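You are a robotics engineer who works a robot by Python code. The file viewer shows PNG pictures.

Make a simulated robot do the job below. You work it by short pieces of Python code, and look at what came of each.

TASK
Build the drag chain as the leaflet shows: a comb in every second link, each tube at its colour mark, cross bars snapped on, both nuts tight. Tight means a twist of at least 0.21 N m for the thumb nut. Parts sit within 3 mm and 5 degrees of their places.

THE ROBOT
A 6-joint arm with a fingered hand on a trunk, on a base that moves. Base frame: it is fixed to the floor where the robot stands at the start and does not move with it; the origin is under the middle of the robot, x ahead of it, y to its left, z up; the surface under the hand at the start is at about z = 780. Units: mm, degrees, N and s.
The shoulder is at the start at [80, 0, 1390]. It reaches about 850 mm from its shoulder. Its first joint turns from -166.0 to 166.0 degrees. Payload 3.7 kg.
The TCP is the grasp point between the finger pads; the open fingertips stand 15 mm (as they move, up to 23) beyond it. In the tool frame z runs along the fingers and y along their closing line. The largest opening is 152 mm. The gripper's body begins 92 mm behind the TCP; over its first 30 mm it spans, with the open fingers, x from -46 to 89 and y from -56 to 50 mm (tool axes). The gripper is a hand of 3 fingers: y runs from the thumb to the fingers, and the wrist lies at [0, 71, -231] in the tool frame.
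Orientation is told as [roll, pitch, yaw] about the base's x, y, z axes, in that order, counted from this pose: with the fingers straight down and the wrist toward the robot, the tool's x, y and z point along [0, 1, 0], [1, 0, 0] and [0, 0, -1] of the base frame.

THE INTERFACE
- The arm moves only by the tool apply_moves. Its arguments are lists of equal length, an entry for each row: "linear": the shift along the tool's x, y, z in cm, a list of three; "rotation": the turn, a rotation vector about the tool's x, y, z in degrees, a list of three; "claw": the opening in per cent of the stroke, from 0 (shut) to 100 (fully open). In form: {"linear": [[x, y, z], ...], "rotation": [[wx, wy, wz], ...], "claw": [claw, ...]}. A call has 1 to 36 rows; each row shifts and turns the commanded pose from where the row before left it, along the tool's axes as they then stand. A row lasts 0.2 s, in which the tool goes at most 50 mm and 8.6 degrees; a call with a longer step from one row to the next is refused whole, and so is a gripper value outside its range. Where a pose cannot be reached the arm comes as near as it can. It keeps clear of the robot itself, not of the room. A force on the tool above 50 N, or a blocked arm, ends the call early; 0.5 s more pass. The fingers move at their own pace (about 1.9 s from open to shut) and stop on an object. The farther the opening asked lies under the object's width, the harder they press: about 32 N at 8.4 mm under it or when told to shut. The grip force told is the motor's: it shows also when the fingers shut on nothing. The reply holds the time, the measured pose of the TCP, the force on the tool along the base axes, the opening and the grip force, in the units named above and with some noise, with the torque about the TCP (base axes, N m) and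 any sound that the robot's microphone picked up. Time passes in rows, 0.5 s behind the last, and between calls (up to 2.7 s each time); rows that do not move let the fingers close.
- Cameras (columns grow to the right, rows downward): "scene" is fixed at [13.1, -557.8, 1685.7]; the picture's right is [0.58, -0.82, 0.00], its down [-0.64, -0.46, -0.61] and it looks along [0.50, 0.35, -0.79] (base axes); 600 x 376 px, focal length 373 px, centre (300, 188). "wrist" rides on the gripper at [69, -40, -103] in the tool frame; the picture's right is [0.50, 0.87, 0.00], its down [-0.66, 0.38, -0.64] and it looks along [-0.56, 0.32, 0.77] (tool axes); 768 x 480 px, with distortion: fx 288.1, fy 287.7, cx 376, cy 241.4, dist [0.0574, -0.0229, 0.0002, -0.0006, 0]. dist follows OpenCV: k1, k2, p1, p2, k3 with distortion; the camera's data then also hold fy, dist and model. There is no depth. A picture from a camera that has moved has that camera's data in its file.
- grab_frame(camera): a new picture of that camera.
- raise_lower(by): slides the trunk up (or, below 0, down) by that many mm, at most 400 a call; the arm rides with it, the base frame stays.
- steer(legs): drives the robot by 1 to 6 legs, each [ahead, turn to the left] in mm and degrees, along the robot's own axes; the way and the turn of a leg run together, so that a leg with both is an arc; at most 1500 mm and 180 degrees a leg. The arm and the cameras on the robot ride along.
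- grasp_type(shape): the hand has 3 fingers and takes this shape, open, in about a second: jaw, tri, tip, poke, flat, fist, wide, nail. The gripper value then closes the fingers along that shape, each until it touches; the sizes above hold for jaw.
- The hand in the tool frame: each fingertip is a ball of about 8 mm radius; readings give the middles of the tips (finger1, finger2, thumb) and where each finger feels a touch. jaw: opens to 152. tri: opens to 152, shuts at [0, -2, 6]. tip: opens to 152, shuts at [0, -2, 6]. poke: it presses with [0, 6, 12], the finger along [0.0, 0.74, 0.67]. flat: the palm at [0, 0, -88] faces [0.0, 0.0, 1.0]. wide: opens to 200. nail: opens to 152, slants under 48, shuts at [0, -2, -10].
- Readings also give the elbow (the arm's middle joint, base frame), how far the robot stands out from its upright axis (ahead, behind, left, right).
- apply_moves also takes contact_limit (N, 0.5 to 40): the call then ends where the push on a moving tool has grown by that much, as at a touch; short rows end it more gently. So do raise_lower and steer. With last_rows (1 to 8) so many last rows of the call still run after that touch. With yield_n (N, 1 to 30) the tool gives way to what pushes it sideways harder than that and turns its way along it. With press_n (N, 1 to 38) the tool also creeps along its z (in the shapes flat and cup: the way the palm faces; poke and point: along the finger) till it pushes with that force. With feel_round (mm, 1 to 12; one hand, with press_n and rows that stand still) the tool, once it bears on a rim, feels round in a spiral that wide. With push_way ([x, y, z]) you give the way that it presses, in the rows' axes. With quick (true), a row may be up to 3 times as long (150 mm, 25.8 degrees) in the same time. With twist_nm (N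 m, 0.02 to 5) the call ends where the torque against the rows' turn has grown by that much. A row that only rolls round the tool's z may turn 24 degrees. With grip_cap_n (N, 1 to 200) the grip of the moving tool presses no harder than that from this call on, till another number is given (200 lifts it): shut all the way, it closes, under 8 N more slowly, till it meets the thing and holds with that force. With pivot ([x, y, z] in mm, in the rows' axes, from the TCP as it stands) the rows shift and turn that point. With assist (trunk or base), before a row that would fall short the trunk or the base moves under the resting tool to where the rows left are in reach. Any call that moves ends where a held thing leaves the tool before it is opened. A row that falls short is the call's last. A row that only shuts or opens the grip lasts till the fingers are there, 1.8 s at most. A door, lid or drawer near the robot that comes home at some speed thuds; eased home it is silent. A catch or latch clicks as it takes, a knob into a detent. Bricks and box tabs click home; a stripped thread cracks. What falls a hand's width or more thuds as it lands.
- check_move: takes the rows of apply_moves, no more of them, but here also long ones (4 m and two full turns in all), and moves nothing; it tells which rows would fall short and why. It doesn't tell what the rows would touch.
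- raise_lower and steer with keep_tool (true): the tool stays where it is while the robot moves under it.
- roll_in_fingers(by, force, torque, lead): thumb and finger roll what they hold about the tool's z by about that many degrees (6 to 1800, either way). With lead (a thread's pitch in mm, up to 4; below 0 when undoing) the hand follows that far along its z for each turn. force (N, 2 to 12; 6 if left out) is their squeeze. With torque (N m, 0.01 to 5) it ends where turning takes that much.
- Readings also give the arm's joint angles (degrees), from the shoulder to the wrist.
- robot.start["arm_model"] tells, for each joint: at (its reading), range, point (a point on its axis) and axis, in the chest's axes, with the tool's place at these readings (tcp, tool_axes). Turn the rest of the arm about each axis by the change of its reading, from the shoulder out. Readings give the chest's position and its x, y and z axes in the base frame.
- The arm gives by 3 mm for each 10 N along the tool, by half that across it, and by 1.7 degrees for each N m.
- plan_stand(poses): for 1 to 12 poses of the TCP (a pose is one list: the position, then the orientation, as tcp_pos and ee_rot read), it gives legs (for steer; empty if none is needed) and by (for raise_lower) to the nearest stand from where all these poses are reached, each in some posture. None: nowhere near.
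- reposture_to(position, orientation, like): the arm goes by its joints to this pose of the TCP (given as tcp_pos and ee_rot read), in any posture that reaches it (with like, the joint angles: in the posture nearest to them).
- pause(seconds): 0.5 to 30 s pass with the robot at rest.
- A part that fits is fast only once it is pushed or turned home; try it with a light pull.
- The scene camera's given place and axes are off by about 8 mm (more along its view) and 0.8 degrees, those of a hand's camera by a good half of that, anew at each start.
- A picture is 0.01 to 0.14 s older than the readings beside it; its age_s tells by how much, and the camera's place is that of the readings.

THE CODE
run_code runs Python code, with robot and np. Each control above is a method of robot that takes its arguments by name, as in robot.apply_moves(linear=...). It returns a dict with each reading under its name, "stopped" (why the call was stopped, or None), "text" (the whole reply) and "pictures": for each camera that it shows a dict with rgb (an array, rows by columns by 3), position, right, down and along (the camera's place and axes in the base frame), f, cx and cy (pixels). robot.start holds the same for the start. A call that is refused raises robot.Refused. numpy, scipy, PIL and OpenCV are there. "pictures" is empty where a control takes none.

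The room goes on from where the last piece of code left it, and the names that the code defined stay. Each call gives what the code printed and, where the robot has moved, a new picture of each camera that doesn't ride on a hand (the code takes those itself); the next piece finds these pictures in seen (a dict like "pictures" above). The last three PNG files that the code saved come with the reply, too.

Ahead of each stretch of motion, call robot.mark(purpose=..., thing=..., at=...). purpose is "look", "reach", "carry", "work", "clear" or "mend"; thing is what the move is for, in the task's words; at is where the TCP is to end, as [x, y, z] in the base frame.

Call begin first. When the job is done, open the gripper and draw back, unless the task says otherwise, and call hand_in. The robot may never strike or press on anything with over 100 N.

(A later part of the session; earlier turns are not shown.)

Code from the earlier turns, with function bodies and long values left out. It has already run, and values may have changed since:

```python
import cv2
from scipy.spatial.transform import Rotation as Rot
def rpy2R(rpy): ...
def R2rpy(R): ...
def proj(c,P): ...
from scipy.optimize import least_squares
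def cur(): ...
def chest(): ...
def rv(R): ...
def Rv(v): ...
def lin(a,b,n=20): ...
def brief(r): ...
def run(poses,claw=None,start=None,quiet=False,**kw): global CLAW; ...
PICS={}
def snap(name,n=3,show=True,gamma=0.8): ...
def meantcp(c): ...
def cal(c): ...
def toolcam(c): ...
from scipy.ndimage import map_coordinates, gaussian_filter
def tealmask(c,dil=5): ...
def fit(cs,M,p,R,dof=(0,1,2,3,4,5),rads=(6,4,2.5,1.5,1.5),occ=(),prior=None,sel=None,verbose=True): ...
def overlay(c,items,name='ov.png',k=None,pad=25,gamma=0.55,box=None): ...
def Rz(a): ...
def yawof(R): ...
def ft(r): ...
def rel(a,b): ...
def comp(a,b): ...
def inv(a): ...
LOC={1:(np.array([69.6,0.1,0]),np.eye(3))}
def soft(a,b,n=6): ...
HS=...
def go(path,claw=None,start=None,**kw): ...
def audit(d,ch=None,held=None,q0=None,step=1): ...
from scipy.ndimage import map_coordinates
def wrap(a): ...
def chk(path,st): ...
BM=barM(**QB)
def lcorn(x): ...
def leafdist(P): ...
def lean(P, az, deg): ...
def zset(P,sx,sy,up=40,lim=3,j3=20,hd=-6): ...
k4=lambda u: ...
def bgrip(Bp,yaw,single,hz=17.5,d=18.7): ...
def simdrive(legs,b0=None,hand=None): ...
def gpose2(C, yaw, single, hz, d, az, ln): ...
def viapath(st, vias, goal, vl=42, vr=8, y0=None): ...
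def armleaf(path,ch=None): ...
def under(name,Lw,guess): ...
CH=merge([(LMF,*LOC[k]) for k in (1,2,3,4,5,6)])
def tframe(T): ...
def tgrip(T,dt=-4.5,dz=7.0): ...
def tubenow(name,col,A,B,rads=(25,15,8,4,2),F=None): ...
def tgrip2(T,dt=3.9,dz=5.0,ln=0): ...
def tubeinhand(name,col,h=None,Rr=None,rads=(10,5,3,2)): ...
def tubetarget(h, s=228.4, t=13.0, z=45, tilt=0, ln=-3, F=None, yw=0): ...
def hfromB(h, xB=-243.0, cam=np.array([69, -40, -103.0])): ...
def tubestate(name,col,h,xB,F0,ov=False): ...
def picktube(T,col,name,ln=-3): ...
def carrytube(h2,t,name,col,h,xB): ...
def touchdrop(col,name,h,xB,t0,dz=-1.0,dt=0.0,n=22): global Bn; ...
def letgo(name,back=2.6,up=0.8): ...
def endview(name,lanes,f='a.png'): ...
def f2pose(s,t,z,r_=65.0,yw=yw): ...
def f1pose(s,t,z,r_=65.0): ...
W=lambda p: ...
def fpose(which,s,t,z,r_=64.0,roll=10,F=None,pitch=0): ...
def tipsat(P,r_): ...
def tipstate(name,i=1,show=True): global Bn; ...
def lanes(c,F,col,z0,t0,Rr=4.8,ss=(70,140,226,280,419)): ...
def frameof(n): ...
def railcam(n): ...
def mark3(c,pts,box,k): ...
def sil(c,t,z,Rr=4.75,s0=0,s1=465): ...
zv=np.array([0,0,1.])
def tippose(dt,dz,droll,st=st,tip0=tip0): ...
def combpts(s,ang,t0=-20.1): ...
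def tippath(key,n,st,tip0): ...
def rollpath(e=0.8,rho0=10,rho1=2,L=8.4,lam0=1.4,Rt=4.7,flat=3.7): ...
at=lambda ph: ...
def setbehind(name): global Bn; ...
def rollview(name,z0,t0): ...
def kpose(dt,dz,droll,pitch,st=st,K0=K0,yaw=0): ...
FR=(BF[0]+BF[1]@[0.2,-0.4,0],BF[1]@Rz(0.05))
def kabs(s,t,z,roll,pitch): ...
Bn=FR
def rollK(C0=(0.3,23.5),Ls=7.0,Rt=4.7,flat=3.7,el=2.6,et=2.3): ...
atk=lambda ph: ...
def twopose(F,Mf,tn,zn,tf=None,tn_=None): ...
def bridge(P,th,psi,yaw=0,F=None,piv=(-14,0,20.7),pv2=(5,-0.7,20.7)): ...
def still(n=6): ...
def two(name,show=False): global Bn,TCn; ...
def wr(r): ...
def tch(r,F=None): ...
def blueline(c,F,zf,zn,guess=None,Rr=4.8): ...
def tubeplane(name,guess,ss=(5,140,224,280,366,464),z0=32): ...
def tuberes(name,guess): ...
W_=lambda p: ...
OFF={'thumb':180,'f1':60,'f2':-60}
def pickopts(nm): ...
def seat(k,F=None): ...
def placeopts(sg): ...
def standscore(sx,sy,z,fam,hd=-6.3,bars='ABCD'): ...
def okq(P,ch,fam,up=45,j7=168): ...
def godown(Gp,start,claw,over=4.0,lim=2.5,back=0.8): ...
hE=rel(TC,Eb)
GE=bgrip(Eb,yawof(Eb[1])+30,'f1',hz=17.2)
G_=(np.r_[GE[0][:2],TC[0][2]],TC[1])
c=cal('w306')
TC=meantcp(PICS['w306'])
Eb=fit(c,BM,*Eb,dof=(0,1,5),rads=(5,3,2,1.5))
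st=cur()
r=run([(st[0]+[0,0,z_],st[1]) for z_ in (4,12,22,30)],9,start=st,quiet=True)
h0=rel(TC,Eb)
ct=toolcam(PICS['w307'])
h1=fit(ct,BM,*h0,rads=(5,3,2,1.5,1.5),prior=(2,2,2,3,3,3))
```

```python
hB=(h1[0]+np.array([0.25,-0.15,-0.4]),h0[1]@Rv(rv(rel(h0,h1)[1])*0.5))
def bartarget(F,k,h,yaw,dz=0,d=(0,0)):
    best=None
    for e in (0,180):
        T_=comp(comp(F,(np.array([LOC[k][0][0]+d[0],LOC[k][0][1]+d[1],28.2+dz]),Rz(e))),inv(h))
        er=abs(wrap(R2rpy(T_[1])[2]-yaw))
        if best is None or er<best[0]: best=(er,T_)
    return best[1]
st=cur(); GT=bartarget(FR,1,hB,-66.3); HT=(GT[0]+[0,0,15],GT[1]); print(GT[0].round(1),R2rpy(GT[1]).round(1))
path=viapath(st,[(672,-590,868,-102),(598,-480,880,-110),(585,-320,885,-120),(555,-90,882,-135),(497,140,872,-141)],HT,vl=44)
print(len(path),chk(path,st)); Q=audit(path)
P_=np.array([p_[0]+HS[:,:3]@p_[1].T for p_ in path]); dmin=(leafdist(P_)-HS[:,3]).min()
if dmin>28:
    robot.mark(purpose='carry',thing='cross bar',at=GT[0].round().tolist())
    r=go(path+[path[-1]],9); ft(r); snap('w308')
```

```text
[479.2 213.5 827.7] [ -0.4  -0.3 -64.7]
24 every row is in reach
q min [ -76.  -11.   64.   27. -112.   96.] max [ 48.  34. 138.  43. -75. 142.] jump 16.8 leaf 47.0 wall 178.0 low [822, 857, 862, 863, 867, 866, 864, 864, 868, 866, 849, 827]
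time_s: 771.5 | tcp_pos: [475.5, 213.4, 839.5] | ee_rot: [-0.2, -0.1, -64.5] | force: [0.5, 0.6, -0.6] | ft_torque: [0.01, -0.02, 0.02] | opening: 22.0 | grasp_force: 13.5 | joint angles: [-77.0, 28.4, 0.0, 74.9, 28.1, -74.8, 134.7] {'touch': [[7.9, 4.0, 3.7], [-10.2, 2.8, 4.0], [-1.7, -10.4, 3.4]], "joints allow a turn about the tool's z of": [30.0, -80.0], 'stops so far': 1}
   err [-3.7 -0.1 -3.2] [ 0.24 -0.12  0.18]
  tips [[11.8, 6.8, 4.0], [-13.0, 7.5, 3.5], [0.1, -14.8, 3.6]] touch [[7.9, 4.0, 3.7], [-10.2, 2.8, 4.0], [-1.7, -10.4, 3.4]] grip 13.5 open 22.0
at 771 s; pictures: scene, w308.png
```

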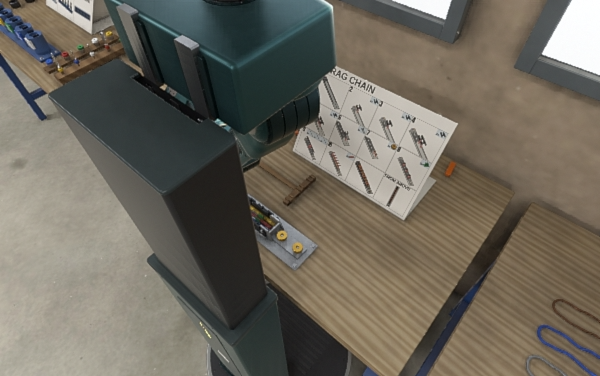

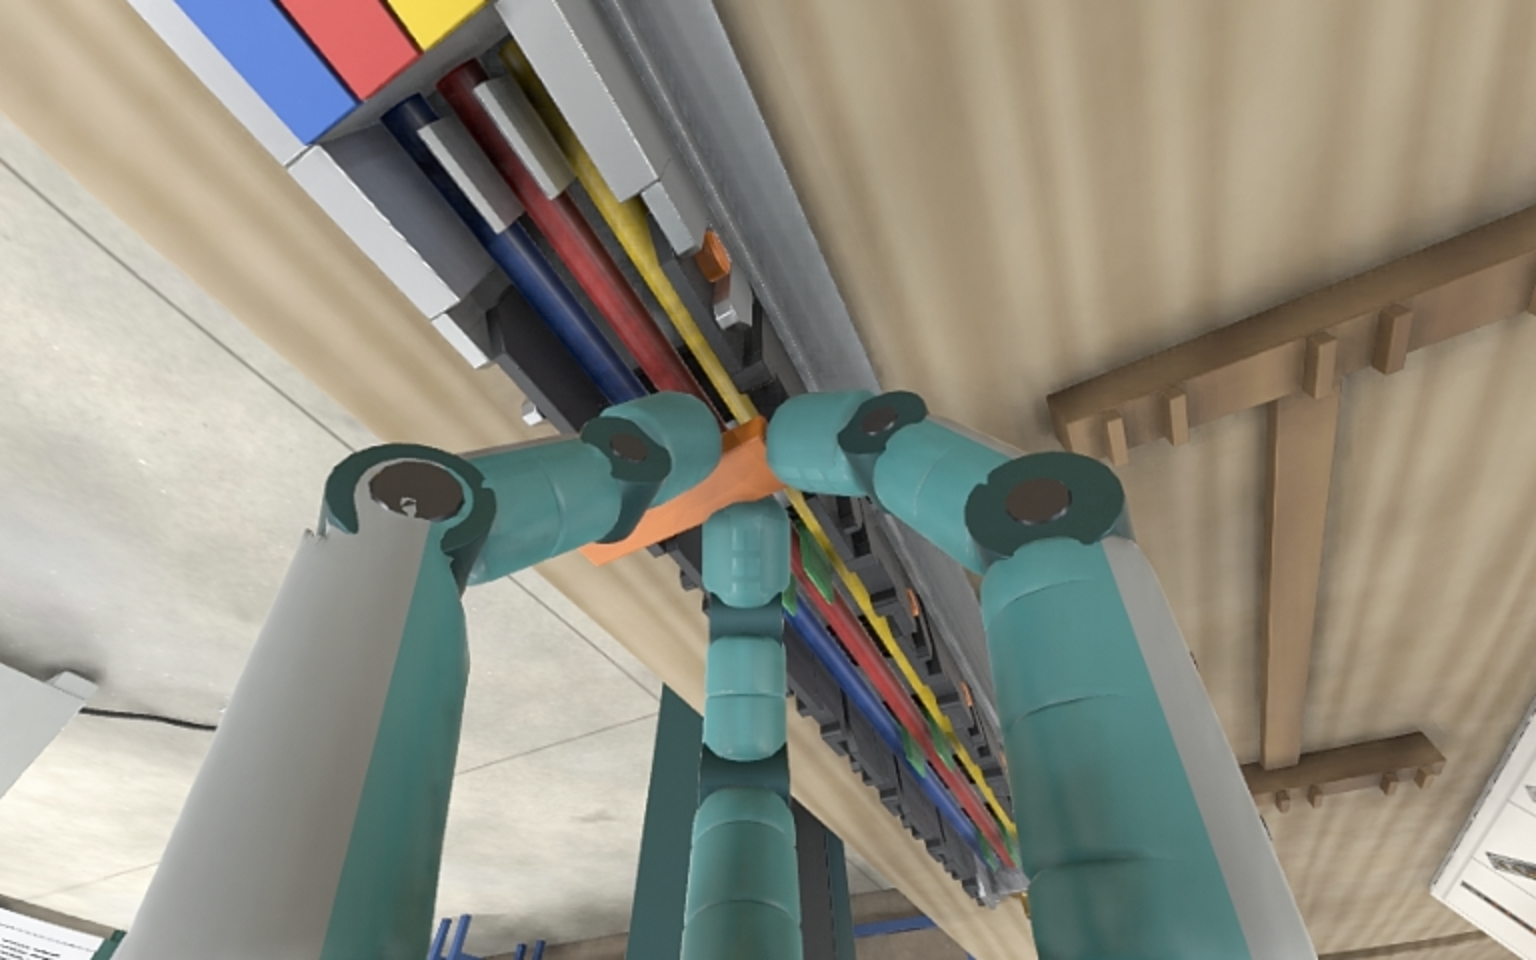

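```python
def barlook(name,k,h,show=True,F0=None,prior=(1.5,1.5,1.5,2,2,3)):
    global Bn,TCn
    c=cal(name); TCn=meantcp(PICS[name]); F0=F0 or FR
    h=fit(toolcam(PICS[name]),BM,*h,rads=(4,2.5,1.5,1.5),prior=prior,verbose=False); Bw_=comp(TCn,h)
    Bn=fit(c,CH,F0[0]+[0,0,-.3],F0[1],dof=(0,1,2,5),rads=(6,4,2.5,1.5,1.5),occ=[(BM,*Bw_)],verbose=False)
    e=rel(Bn,Bw_); y=yawof(e[1]); fl=0 if abs(wrap(y))<90 else 180; er=rv(e[1]@Rz(-fl))
    print('frame',rel(FR,Bn)[0].round(1),rv(rel(FR,Bn)[1]).round(2),'| bar off seat',(e[0]-[LOC[k][0][0],LOC[k][0][1],28.2]).round(2),'rot',er.round(2),'| h',h[0].round(1))
    if show:
        u=proj(c,Bw_[0]).round().astype(int); overlay(c,[(CH,*Bn),(BM,*Bw_)],'a.png',k=6,box=(u[0]-110,u[1]-100,u[0]+120,u[1]+80))
    return h,c
hB2,c=barlook('w308',1,hB)
for col,t_ in (('blu',-13.7),('red',0),('yel',13.7)):
    try: lanes(c,Bn,col,11.3,t_)
    except Exception as e: print(col,e)
```

```text
frame [-1.2  0.9  0.1] [ 0.   0.  -0.2] | bar off seat [ 1.67 -3.9  11.79] rot [ 0.45 -0.02  1.58] | h [-18.2 -10.2  17.2]
blu free [(70, np.float64(-31.9), np.float64(-22.0)), (226, np.float64(-22.0), np.float64(-3.1)), (419, np.float64(-9.7), np.float64(20.3))] t at z0 [-14.9, -14.8, -14.7, -14.6, -14.3]
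red free [(70, np.float64(-11.8), np.float64(-12.3)), (226, np.float64(-7.2), np.float64(-2.6)), (419, np.float64(-1.5), np.float64(9.3))] t at z0 [-2.0, -1.8, -1.4, -1.2, -0.7]
yel free [(70, np.float64(-40.9), np.float64(-146.0)), (226, np.float64(-44.4), np.float64(-156.7)), (419, np.float64(-48.8), np.float64(-170.0))] t at z0 [10.4, 10.4, 10.4, 10.4, 10.3]
at 771 s; pictures: a.png
```

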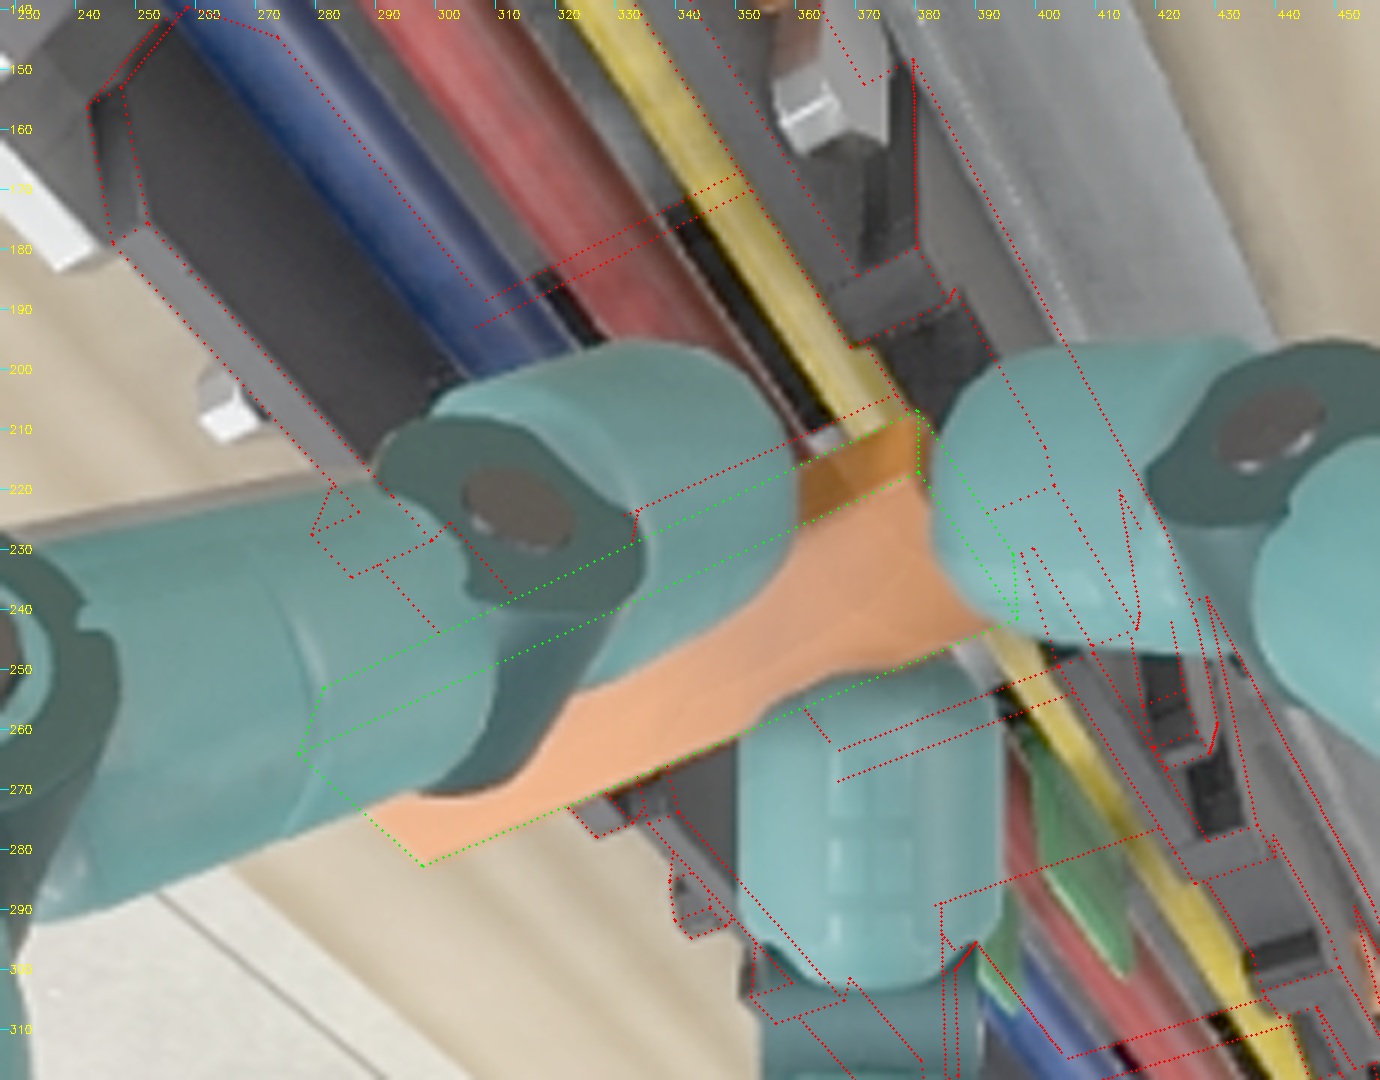

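```python
def orangecam(c):
    d={k:v for k,v in c.items() if k not in ('_g','_m')}; g=c['rgb'].astype(float); R_c,G_c,B_c=g[...,0],g[...,1],g[...,2]
    m=(R_c-G_c>0.2*R_c)&(G_c-B_c>0.17*R_c)&(R_c>70); m=cv2.morphologyEx(m.astype(np.uint8),cv2.MORPH_OPEN,np.ones((2,2),np.uint8))
    d['_om']=m; d['_g']=gaussian_filter((255*(g/255.)**0.8),(0.6,0.6,0)); d['_m']=tealmask(c); return d
def fitbar(c,p,R,dof=(0,1,2,3,4,5),prior=(2,2,2,3,3,4),rads=(4,2.5,1.5,1.5),verbose=True):
    # edges from the colour mix between the bar's inside and the outside
    d=orangecam(c); g=c['rgb'].astype(float); dof=list(dof); p00,R00=np.array(p,float),R.copy(); p=p00.copy(); dist=cv2.distanceTransform(d['_om'],cv2.DIST_L2,3)
    for rad in rads:
        P,T,I=BM.samples(1.0); ok=(~BM.hidden(P,R.T@(c['position']-p)))&(P[:,2]>2.7); P,T=P[ok],T[ok]; Pw=P@R.T+p; uv=proj(c,Pw); tg=proj(c,Pw+T@R.T*0.1)-uv; tg/=np.linalg.norm(tg,axis=1,keepdims=True)+1e-9; n=np.c_[-tg[:,1],tg[:,0]]
        ii=np.clip(uv,0,[767,479]).round().astype(int); ok=d['_m'][ii[:,1],ii[:,0]]>0; P,uv,n=P[ok],uv[ok],n[ok]
        o=np.arange(-rad-2.5,rad+2.51,0.25); q=uv[:,None]+n[:,None]*o[None,:,None]; pr=np.stack([map_coordinates(g[...,k],[q[...,1],q[...,0]],order=1,mode='nearest') for k in range(3)],-1); om=map_coordinates(d['_om'].astype(float),[q[...,1],q[...,0]],order=1,mode='nearest')
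        keep=[];obs=[];w=[]
        for i in range(len(P)):
            a=np.array([om[i,j-8:j-1].mean()-om[i,j+2:j+9].mean() for j in range(10,len(o)-10)]); j=np.abs(a).argmax(); wt=1.0
            if abs(a[j])<0.8:
                if om[i].mean()<0.7: continue
                a=np.array([pr[i,j-8:j-1].mean()-pr[i,j+2:j+9].mean() for j in range(10,len(o)-10)]); j=np.abs(a).argmax(); wt=0.4
                if abs(a[j])<12: continue
            j+=10; s_=pr[i,j-8:j+9]; dv=s_[:2].mean(0)-s_[-2:].mean(0)
            if dv@dv<300: continue
            fr=np.clip((s_-s_[-2:].mean(0))@dv/(dv@dv),0,1); keep.append(i); obs.append(uv[i]+n[i]*(o[j]+fr.mean()*4.25-2.125)); w.append(wt)
        P,n,obs,w=P[keep],n[keep],np.array(obs),np.array(w)
        def f(x):
            v=np.zeros(6); v[dof]=x; R2=R@Rv(v[3:]); p2=p+R@v[:3]
            return np.r_[((proj(c,P@R2.T+p2)-obs)*n).sum(1)*w/0.4,np.r_[R00.T@(p2-p00),rv(R00.T@R2)]/np.array(prior)]
        s=least_squares(f,np.zeros(len(dof)),loss='soft_l1'); v=np.zeros(6); v[dof]=s.x; p=p+R@v[:3]; R=R@Rv(v[3:])
    if verbose: print('bar n',len(P),'rms px',(np.sqrt(np.mean(s.fun[:-6]**2))*0.4).round(2),'p',p.round(2),'rpy',Rot.from_matrix(R).as_euler('xyz',degrees=True).round(2),'sd',np.sqrt(np.diag(np.linalg.inv(s.jac.T@s.jac))).round(2))
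    return p,R
T5=meantcp(PICS['w305']); E5=fit(cal('w305'),BM,*Eb,dof=(0,1,5),rads=(5,3,2,1.5),verbose=False); h5=rel(T5,E5); print('on table',h5[0].round(2),Rot.from_matrix(h5[1]).as_euler('xyz',degrees=True).round(2))
fitbar(toolcam(PICS['w305']),*h5,prior=(5,5,5,5,5,5))
for k in ('w306','w307','w308'): hh=fitbar(toolcam(PICS[k]),*h0,prior=(3,3,3,3,3,4))
overlay(toolcam(PICS['w308']),[(BM,*hh)],'a.png',k=8)
```

```text
on table [-17.7   -8.5   17.29] [179.91   0.36 120.02]
bar n 215 rms px 0.46 p [-15.99  -8.69  15.18] rpy [-178.63   -0.34  119.29] sd [0.21 0.16 0.27 0.35 0.45 0.23]
bar n 58 rms px 0.43 p [-19.48  -8.7   18.19] rpy [178.15   0.6  121.15] sd [0.86 1.3  1.11 2.2  0.95 1.62]
bar n 53 rms px 0.25 p [-15.04 -10.43  13.52] rpy [-176.84   -0.3   119.21] sd [0.62 0.63 0.87 0.83 0.76 0.34]
bar n 63 rms px 0.39 p [-19.07  -9.47  17.97] rpy [178.98   0.54 120.17] sd [0.53 0.46 0.74 0.8  1.17 0.38]
at 771 s; pictures: a.png
```

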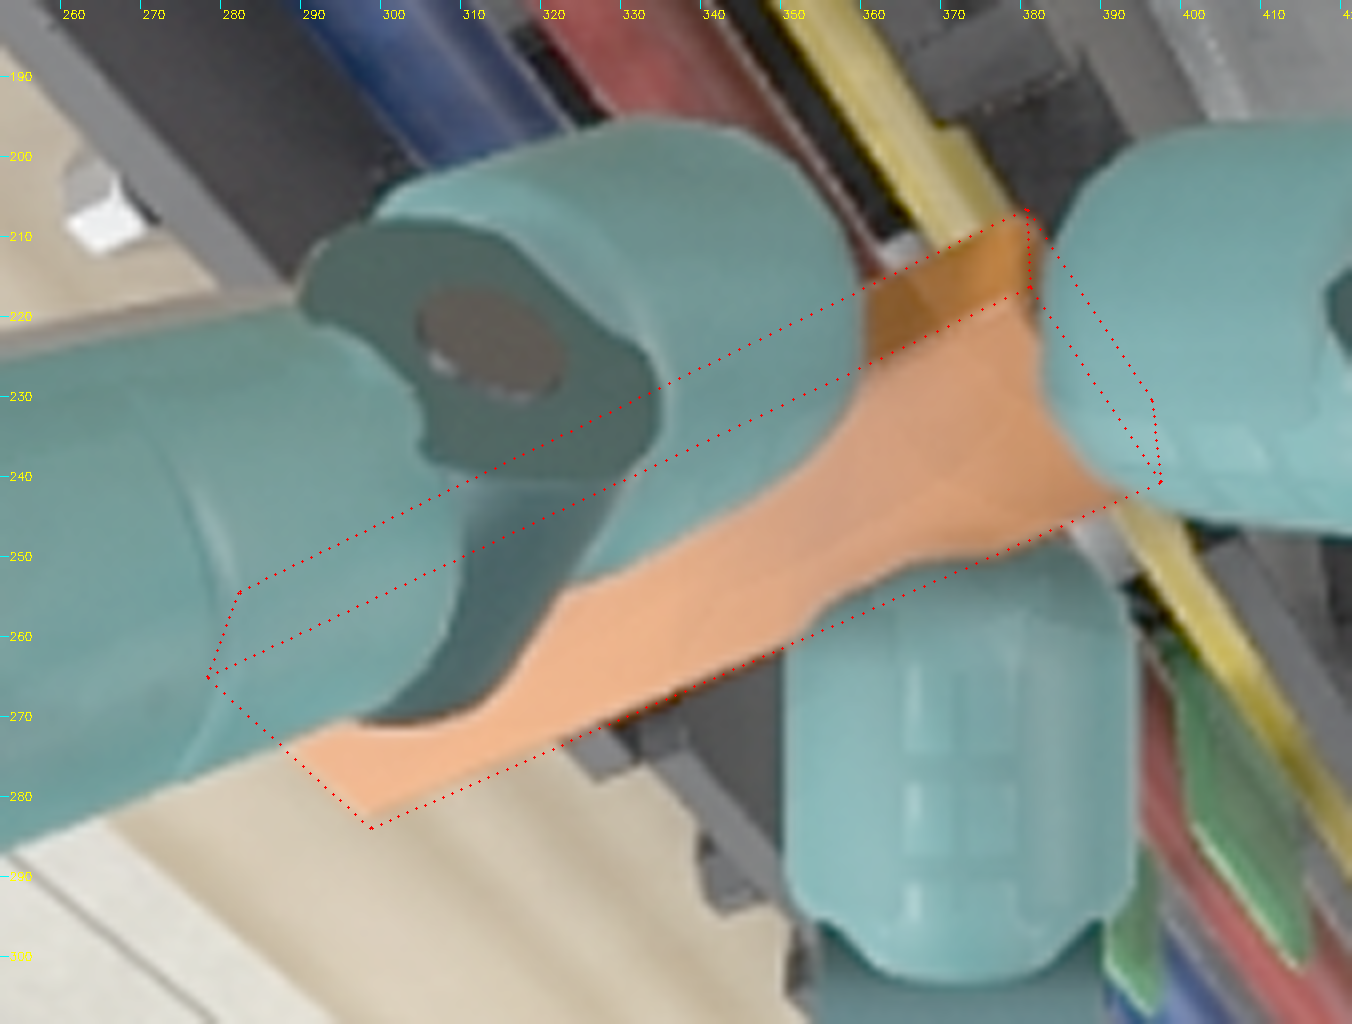

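```python
def heldbar(name,h,z=16.0):
    ct=toolcam(PICS[name]); p=h[0].copy(); d=p-ct['position']; p=p+d*(z-p[2])/d[2]
    y=Rot.from_matrix(h[1]).as_euler('xyz',degrees=True)[2]; R=Rot.from_euler('xyz',[180,0,y],degrees=True).as_matrix()
    a=fit(ct,BM,p,R,dof=(0,1,5),rads=(4,2.5,1.5,1.5),verbose=False); b=fitbar(ct,p,R,dof=(0,1,5),verbose=False)
    ya,yb=[Rot.from_matrix(x[1]).as_euler('xyz',degrees=True)[2] for x in (a,b)]
    print('held',a[0].round(2),round(ya,2),'|',b[0].round(2),round(yb,2)); return (a[0]+b[0])/2,a[1]@Rv(rv(a[1].T@b[1])/2)
def chainlook(name,k,h,F0=None,show=True):
    global Bn,TCn
    c=cal(name); TCn=meantcp(PICS[name]); F0=F0 or FR; Bw_=comp(TCn,h)
    Bn=fit(c,CH,F0[0]+[0,0,-.3],F0[1],dof=(0,1,2,5),rads=(6,4,2.5,1.5,1.5),occ=[(BM,*Bw_)],verbose=False)
    e=rel(Bn,Bw_); fl=0 if abs(wrap(yawof(e[1])))<90 else 180; er=rv(e[1]@Rz(-fl)); off=e[0]-[LOC[k][0][0],LOC[k][0][1],28.2]
    print('frame',rel(FR,Bn)[0].round(1),rv(rel(FR,Bn)[1]).round(2),'| bar off seat',off.round(2),'rot',er.round(2))
    if show:
        u=proj(c,Bw_[0]).round().astype(int); overlay(c,[(CH,*Bn),(BM,*Bw_)],'a.png',k=6,box=(max(u[0]-110,0),max(u[1]-100,0),u[0]+120,u[1]+80))
    return off,er
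heldbar('w307',h0); hB=heldbar('w308',h0); chainlook('w308',1,hB,show=False)
GT=bartarget(Bn,1,hB,-66.3,dz=6.0); print(GT[0].round(1),R2rpy(GT[1]).round(1))
a=(GT[0]+[0,0,4],GT[1]); r=run(soft(TCn,a,3)+soft(a,GT,2)+[GT],9,start=TCn,contact_limit=3,quiet=True); brief(r)
snap('w309',show=False); hB=heldbar('w309',hB); chainlook('w309',1,hB)
```

```text
held [-16.28 -10.04  16.  ] 122.52 | [-16.99  -9.6   16.  ] 120.81
held [-16.73 -10.2   16.  ] 120.97 | [-16.94  -9.86  16.  ] 120.02
frame [-1.2  0.9  0.1] [ 0.   0.  -0.2] | bar off seat [ 1.03 -2.64 12.94] rot [-0.13 -0.28  1.3 ]
[478.5 213.6 832.6] [  0.    0.  -65.9]
time_s: 773.2 | tcp_pos: [479.4, 214.9, 831.7] | ee_rot: [-0.4, -0.3, -65.7] | force: [-0.6, 0.1, 0.2] | ft_torque: [0.01, 0.05, 0.01] | opening: 21.8 | grasp_force: 14.5 | joint angles: [-76.6, 28.5, 0.0, 72.9, 28.0, -72.9, 134.5] {'touch': [[7.4, 4.2, 4.0], [-10.0, 2.6, 4.6], [-2.1, -11.1, 4.6]], "joints allow a turn about the tool's z of": [30.0, -80.0], 'stops so far': 1}
held [-17.03 -10.24  16.  ] 120.52 | [-17.28 -10.04  16.  ] 120.06
frame [-2.6  1.4  0.6] [ 0.    0.   -0.42] | bar off seat [0.47 0.36 4.04] rot [-0.17 -0.42  0.58]
at 773 s; pictures: scene, a.png
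```

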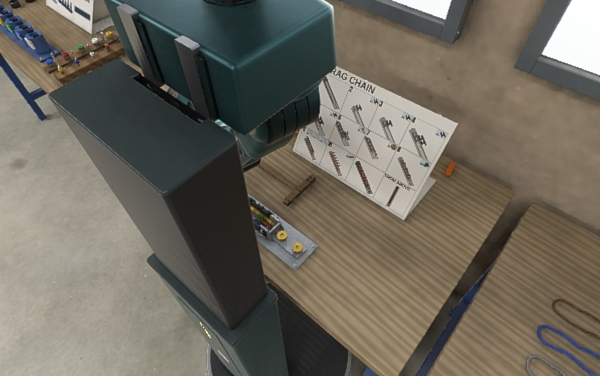

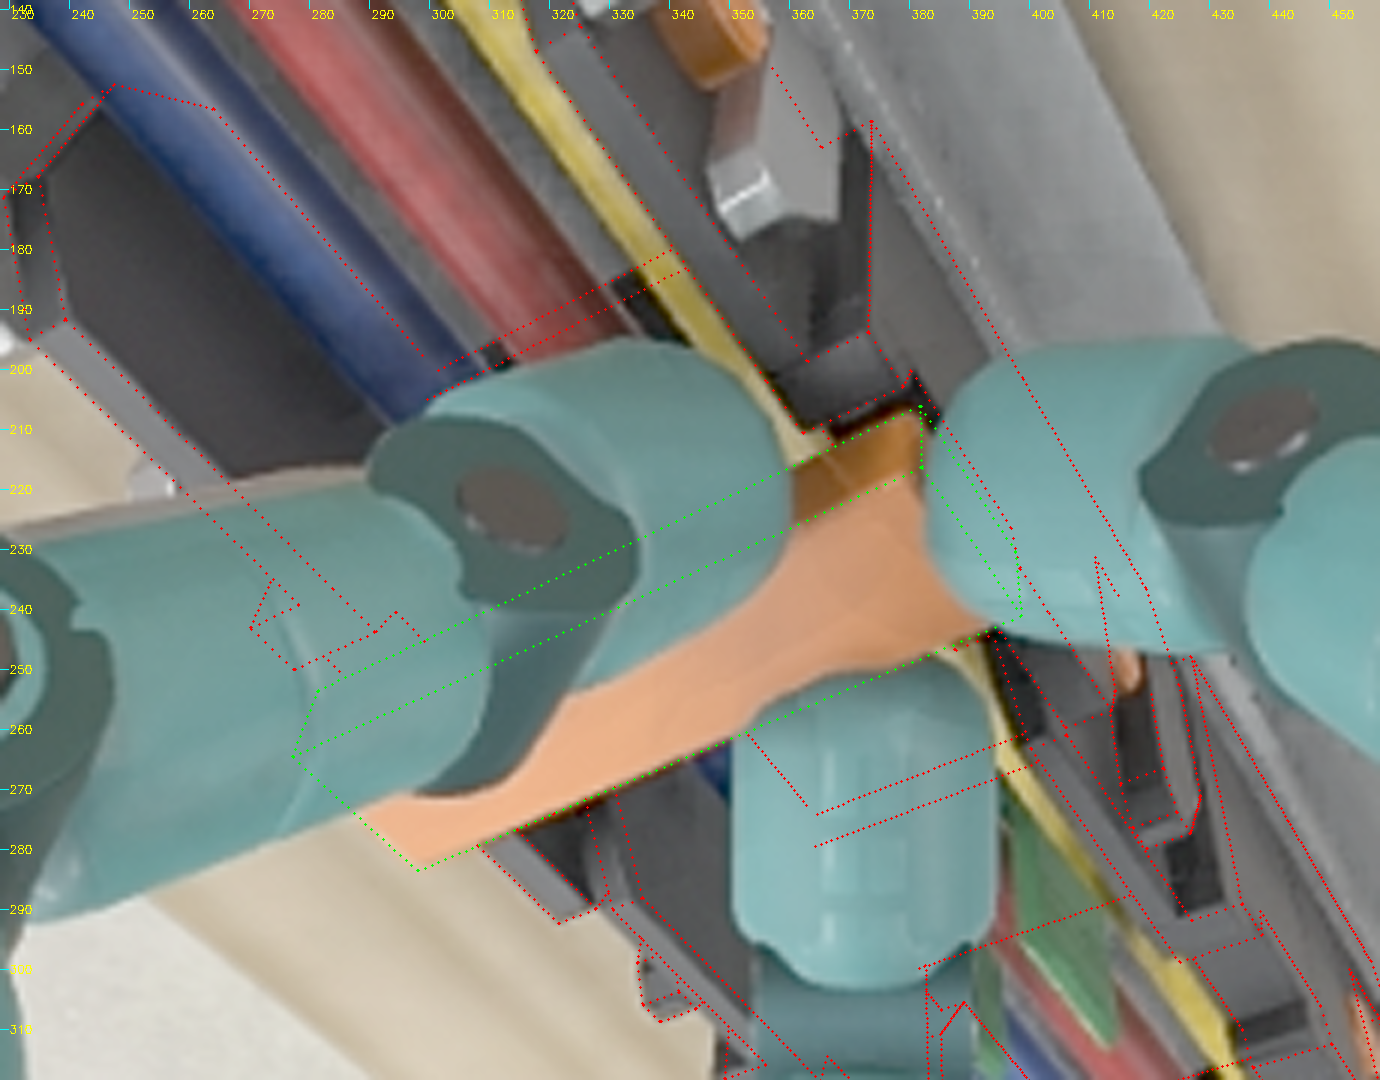

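```python
G0=bartarget(Bn,1,hB,-66.3,dz=3.5,d=(0,-0.3)); G1=(G0[0]-zv*7.5,G0[1])
r=run([G0]+lin(G0,G1,8)[1:]+[G1,G1],9,start=TCn,contact_limit=5,quiet=True); brief(r); ft(r)
snap('w310',show=False); hB3=heldbar('w310',hB); chainlook('w310',1,hB3)
```

```text
time_s: 775.9 | tcp_pos: [477.8, 214.5, 827.5] | ee_rot: [0.1, 0.1, -66.3] | force: [1.0, -0.2, 4.7] | ft_torque: [0.01, 0.02, 0.0] | opening: 21.8 | grasp_force: 14.1 | joint angles: [-76.9, 28.0, 0.0, 72.7, 27.5, -71.2, 134.8] {'mean force': [1.03, -0.27, 3.68], 'touch': [[7.4, 4.5, 4.2], [-9.3, 3.0, 4.2], [-1.8, -10.6, 4.0]], "joints allow a turn about the tool's z of": [30.0, -70.0], 'stops so far': 1}
  tips [[13.0, 7.3, 5.4], [-13.0, 7.5, 3.5], [0.1, -14.8, 3.6]] touch [[7.4, 4.5, 4.2], [-9.3, 3.0, 4.2], [-1.8, -10.6, 4.0]] grip 14.1 open 21.8
held [-17.2   -9.15  16.  ] 118.6 | [-19.84 -10.44  16.  ] 117.81
frame [-2.   0.1  1. ] [ 0.    0.   -0.19] | bar off seat [ 1.1  -1.03 -0.75] rot [0.11 0.12 1.77]
at 776 s; pictures: scene, a.png
```

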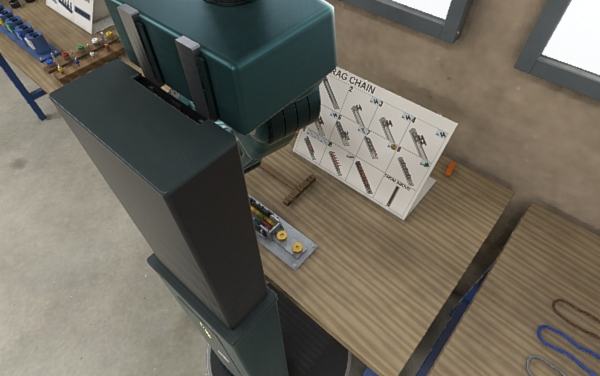

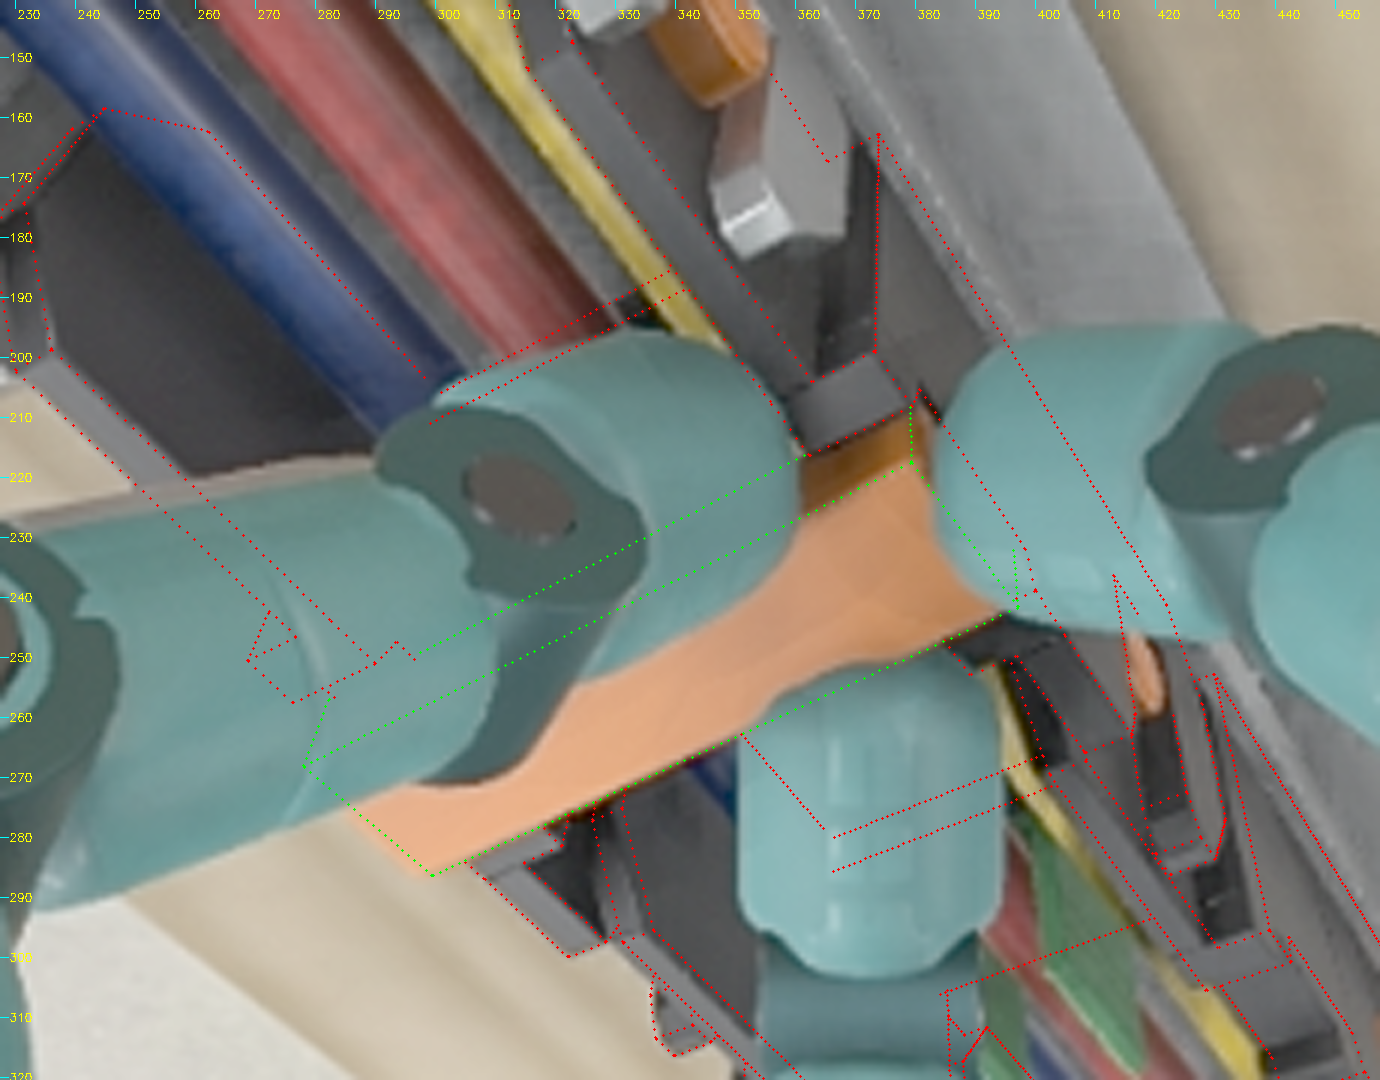

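```python
def presspose(F,k,yaw,hz,off=5.8,d=(0,0)):
    # two fingers on the bar's centre line, the third off the bar
    az=[wrap(yaw+o_-yawof(F[1])) for o_ in OFF.values()]; sg=1 if min(abs(a) for a in az)<30 else -1
    return F[0]+F[1]@[LOC[k][0][0]+sg*off+d[0],LOC[k][0][1]+d[1],38.85+hz],rpy2R([0,0,yaw])
st=cur(); PP=presspose(Bn,1,yawof(FR[1])+60,24); print(PP[0].round(1),okq(PP,chest(),'R',10))
up=(st[0]+[0,0,17.5],st[1])
path=[st,st,(st[0]+[0,0,3],st[1]),(st[0]+[0,0,11],st[1]),up]+[(up[0]+(PP[0]-up[0])*f_+[0,0,2*np.sin(np.pi*f_)],up[1]@Rv(rv(up[1].T@PP[1])*f_)) for f_ in (0.2,0.47,0.74,0.93,1)]+[PP]
robot.mark(purpose='work',thing='cross bar',at=(PP[0]-[0,0,10]).round().tolist())
r=go(path,[17,22]+[24]*(len(path)-2),start=st); ft(r); snap('w311')
def barseat(name,k,F0=None,dz=1.0,show=True):
    global Bn,TCn
    c=cal(name); TCn=meantcp(PICS[name]); F0=F0 or FR; S_=comp(F0,(np.array([LOC[k][0][0],LOC[k][0][1],28.2+dz]),np.eye(3)))
    Bn=fit(c,CH,F0[0]+[0,0,-.3],F0[1],dof=(0,1,2,5),rads=(6,4,2.5,1.5,1.5),occ=[(BM,*S_)],verbose=False)
    S_=comp(Bn,(np.array([LOC[k][0][0],LOC[k][0][1],28.2+dz]),np.eye(3)))
    b=fit(c,BM,*S_,dof=(0,1,2,3,5),rads=(4,2.5,1.5,1.5),prior=(0.5,0.7,3,9,5,1),occ=[(CH,*Bn)],verbose=False); e=rel(Bn,b); er=rv(e[1]); off=e[0]-[LOC[k][0][0],LOC[k][0][1],28.2]
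    print('frame',rel(FR,Bn)[0].round(1),rv(rel(FR,Bn)[1]).round(2),'| bar off seat',off.round(2),'rot',er.round(2),'ends dz near,far',(off[2]+np.array([-24,24])*np.radians(er[0])).round(1))
    if show:
        u=proj(c,S_[0]).round().astype(int); S0_=comp(Bn,(np.array([LOC[k][0][0],LOC[k][0][1],28.2]),np.eye(3))); overlay(c,[(CH,*Bn),(BM,*S0_)],'a.png',k=7,box=(max(u[0]-100,0),max(u[1]-70,0),u[0]+100,u[1]+60))
    return off,er
barseat('w311',1)
```

```text
[457.8 211.1 846.2] [-76.7156196   32.66376182   0.          68.55141689  38.06375318
 -88.30762971 109.79479028]
time_s: 779.6 | tcp_pos: [458.4, 211.0, 842.5] | ee_rot: [0.2, 0.0, -36.5] | force: [-0.5, -0.3, 0.5] | ft_torque: [0.02, 0.03, 0.04] | opening: 36.3 | grasp_force: 0.1 | joint angles: [-76.7, 32.2, 0.0, 68.5, 37.8, -87.6, 109.6] {"joints allow a turn about the tool's z of": [60.0, -60.0], 'stops so far': 1}
   err [ 0.6 -0.1 -3.7] [ 0.16 -0.12 -0.35]
  tips [[22.5, 13.4, 6.2], [-22.5, 13.3, 6.6], [0.5, -25.9, 6.4]] touch None grip 0.1 open 36.3
frame [-1.1  0.3  0.5] [ 0.    0.   -0.23] | bar off seat [-0.05  0.    0.87] rot [ 1.25 -0.   -0.02] ends dz near,far [0.3 1.4]
at 780 s; pictures: scene, w311.png, a.png
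```

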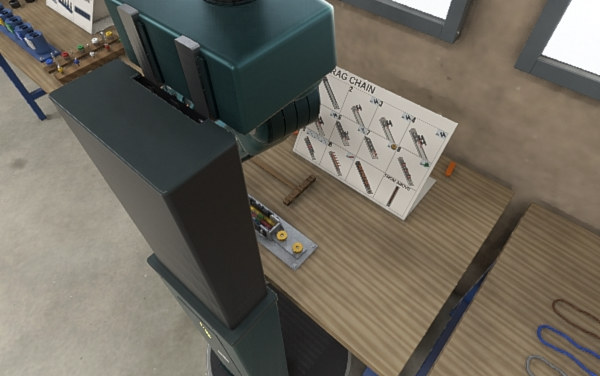

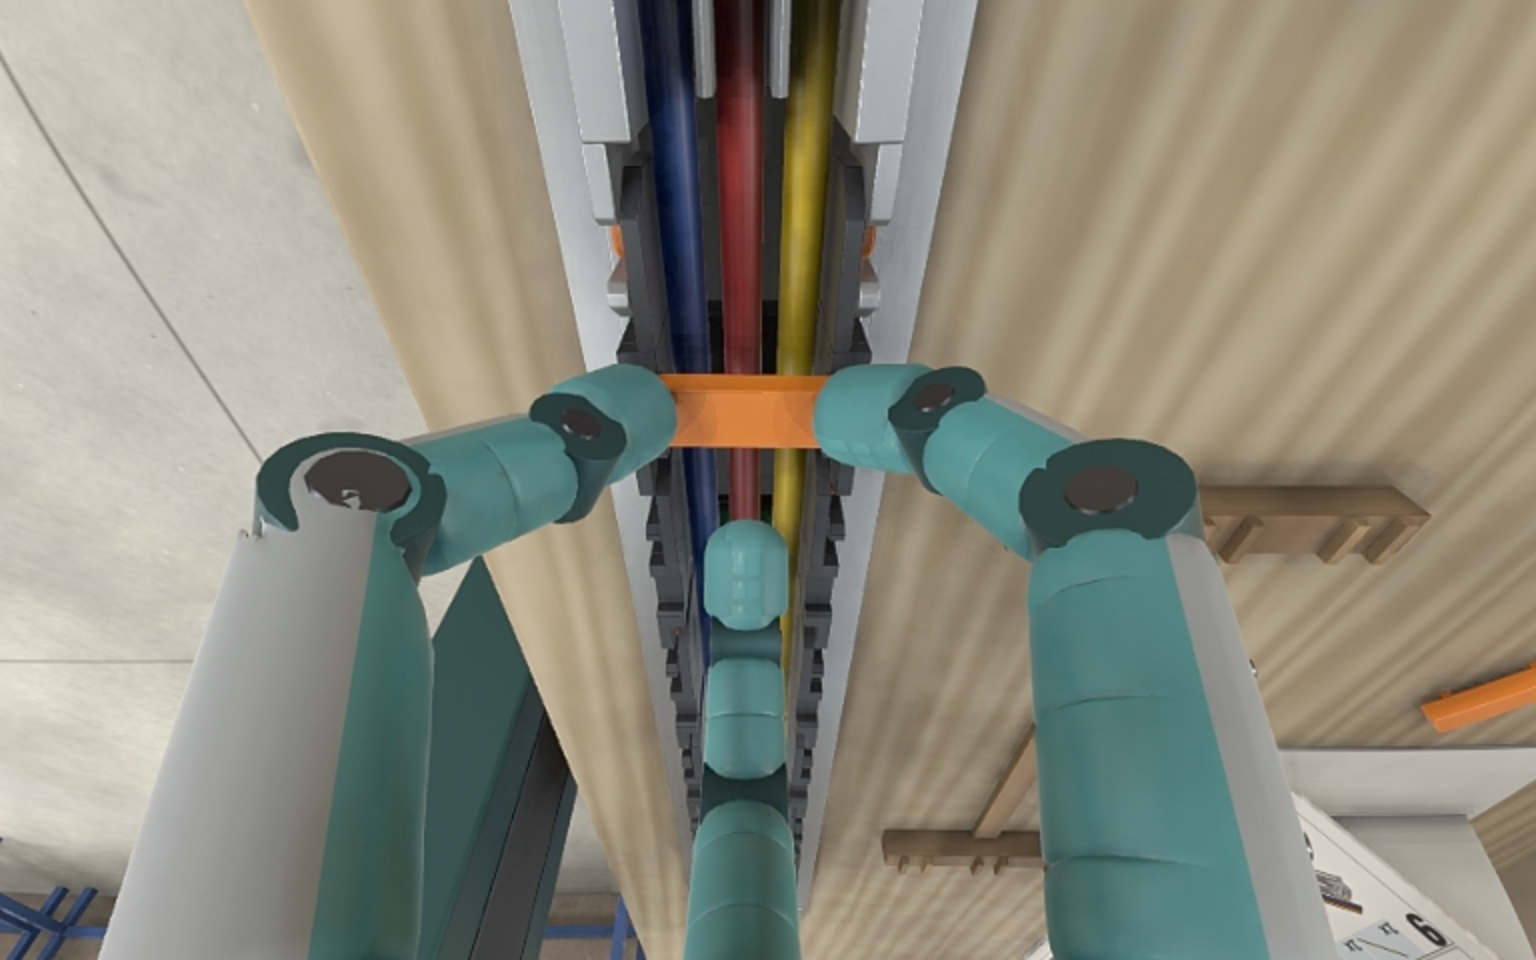

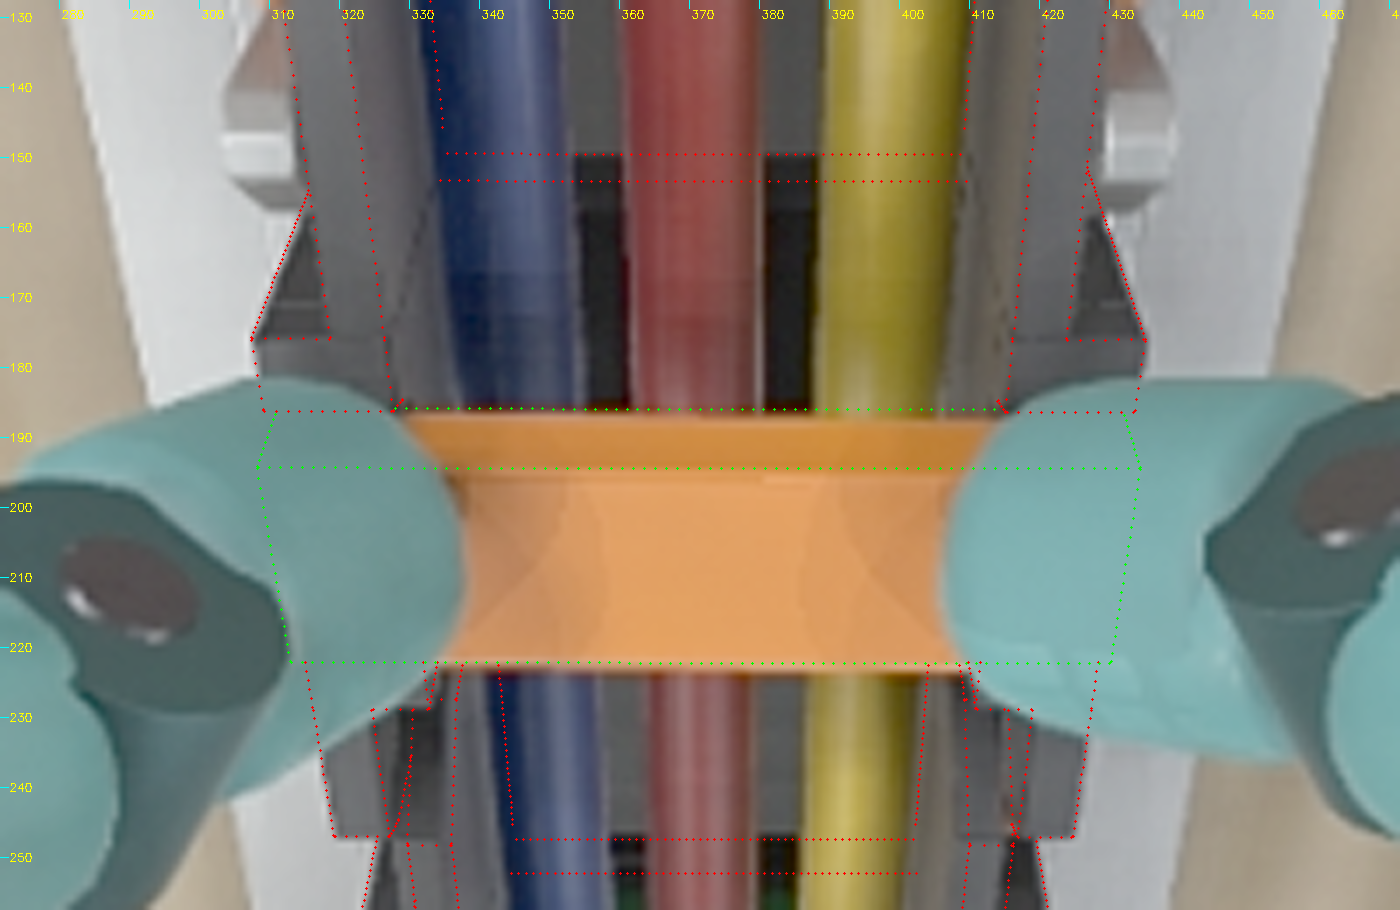

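```python
st=cur(); P1_=presspose(Bn,1,yawof(Bn[1])+60,19.5,d=(0,-0.5)); P2_=(P1_[0]-zv*13,P1_[1])
r=run([P1_,P1_],[8,0],start=TCn,grip_cap_n=32,quiet=True); ft(r)
r=run(lin(P1_,P2_,10)[1:]+[P2_]*2,0,start=P1_,contact_limit=22,quiet=True); print(r['text'])
```

```text
tips [[6.7, 3.8, 6.6], [-6.3, 3.9, 6.1], [0.0, -6.1, 7.4]] touch None grip 31.8 open 0.1
time_s: 784.1
tcp_pos: [456.4, 210.6, 838.4]
ee_rot: [0.1, 0.3, -35.9]
force: [-0.3, -3.4, 18.9]
mean force: [0.81, -4.13, 19.48]
ft_torque: [0.0, 0.04, 0.02]
opening: 0.1
grasp_force: 32.1
shape: tip
fingertips: [[4.7, 3.0, 5.9], [-5.8, 2.9, 5.4], [0.2, -4.3, 6.6]]
joint angles: [-76.6, 32.7, 0.0, 66.5, 38.5, -86.8, 108.4]
elbow: [426.2, -78.5, 1059.8]
joints allow a turn about the tool's z of: [60.0, -60.0]
trunk travel left (down, up): [-689.0, 151.0]
robot x, y, heading: [275.8, -267.6, -6.5]
stands out: [268.0, 268.0, 608.0, 304.0]
chest position: [274.9, -273.4, 1329.5]
chest axes: [[0.9938, -0.111, 0.0004], [0.111, 0.9938, 0.0029], [-0.0008, -0.0028, 1.0]]
heard: snap
stops so far: 1
at 784 s; pictures: scene
```

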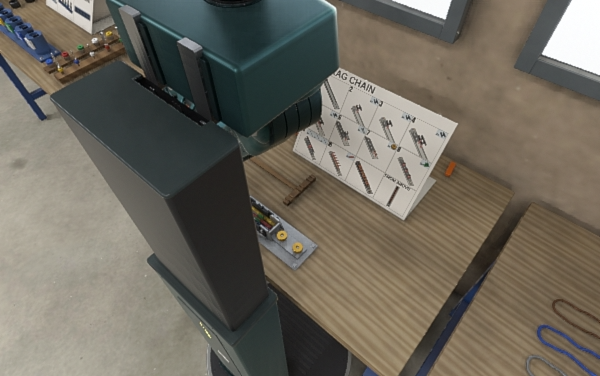

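```python
st=cur(); G_=(st[0]+[0,0,16],st[1]); r=run(soft(st,G_,3)+[G_],0,start=st,quiet=True); brief(r)
snap('w312',show=False); barseat('w312',1,dz=0.3)
```

```text
time_s: 785.1 | tcp_pos: [456.6, 209.1, 845.4] | ee_rot: [-0.2, 0.0, -36.0] | force: [1.0, -0.7, -0.3] | ft_torque: [0.0, 0.0, 0.03] | opening: 0.1 | grasp_force: 32.1 | joint angles: [-76.7, 32.3, 0.0, 69.0, 38.2, -88.7, 109.9] {"joints allow a turn about the tool's z of": [50.0, -70.0], 'stops so far': 1}
frame [-0.6  0.3  0.4] [ 0.    0.   -0.24] | bar off seat [ 0.04  0.   -0.57] rot [ 0.43  0.   -0.07] ends dz near,far [-0.7 -0.4]
at 785 s; pictures: scene, a.png
```

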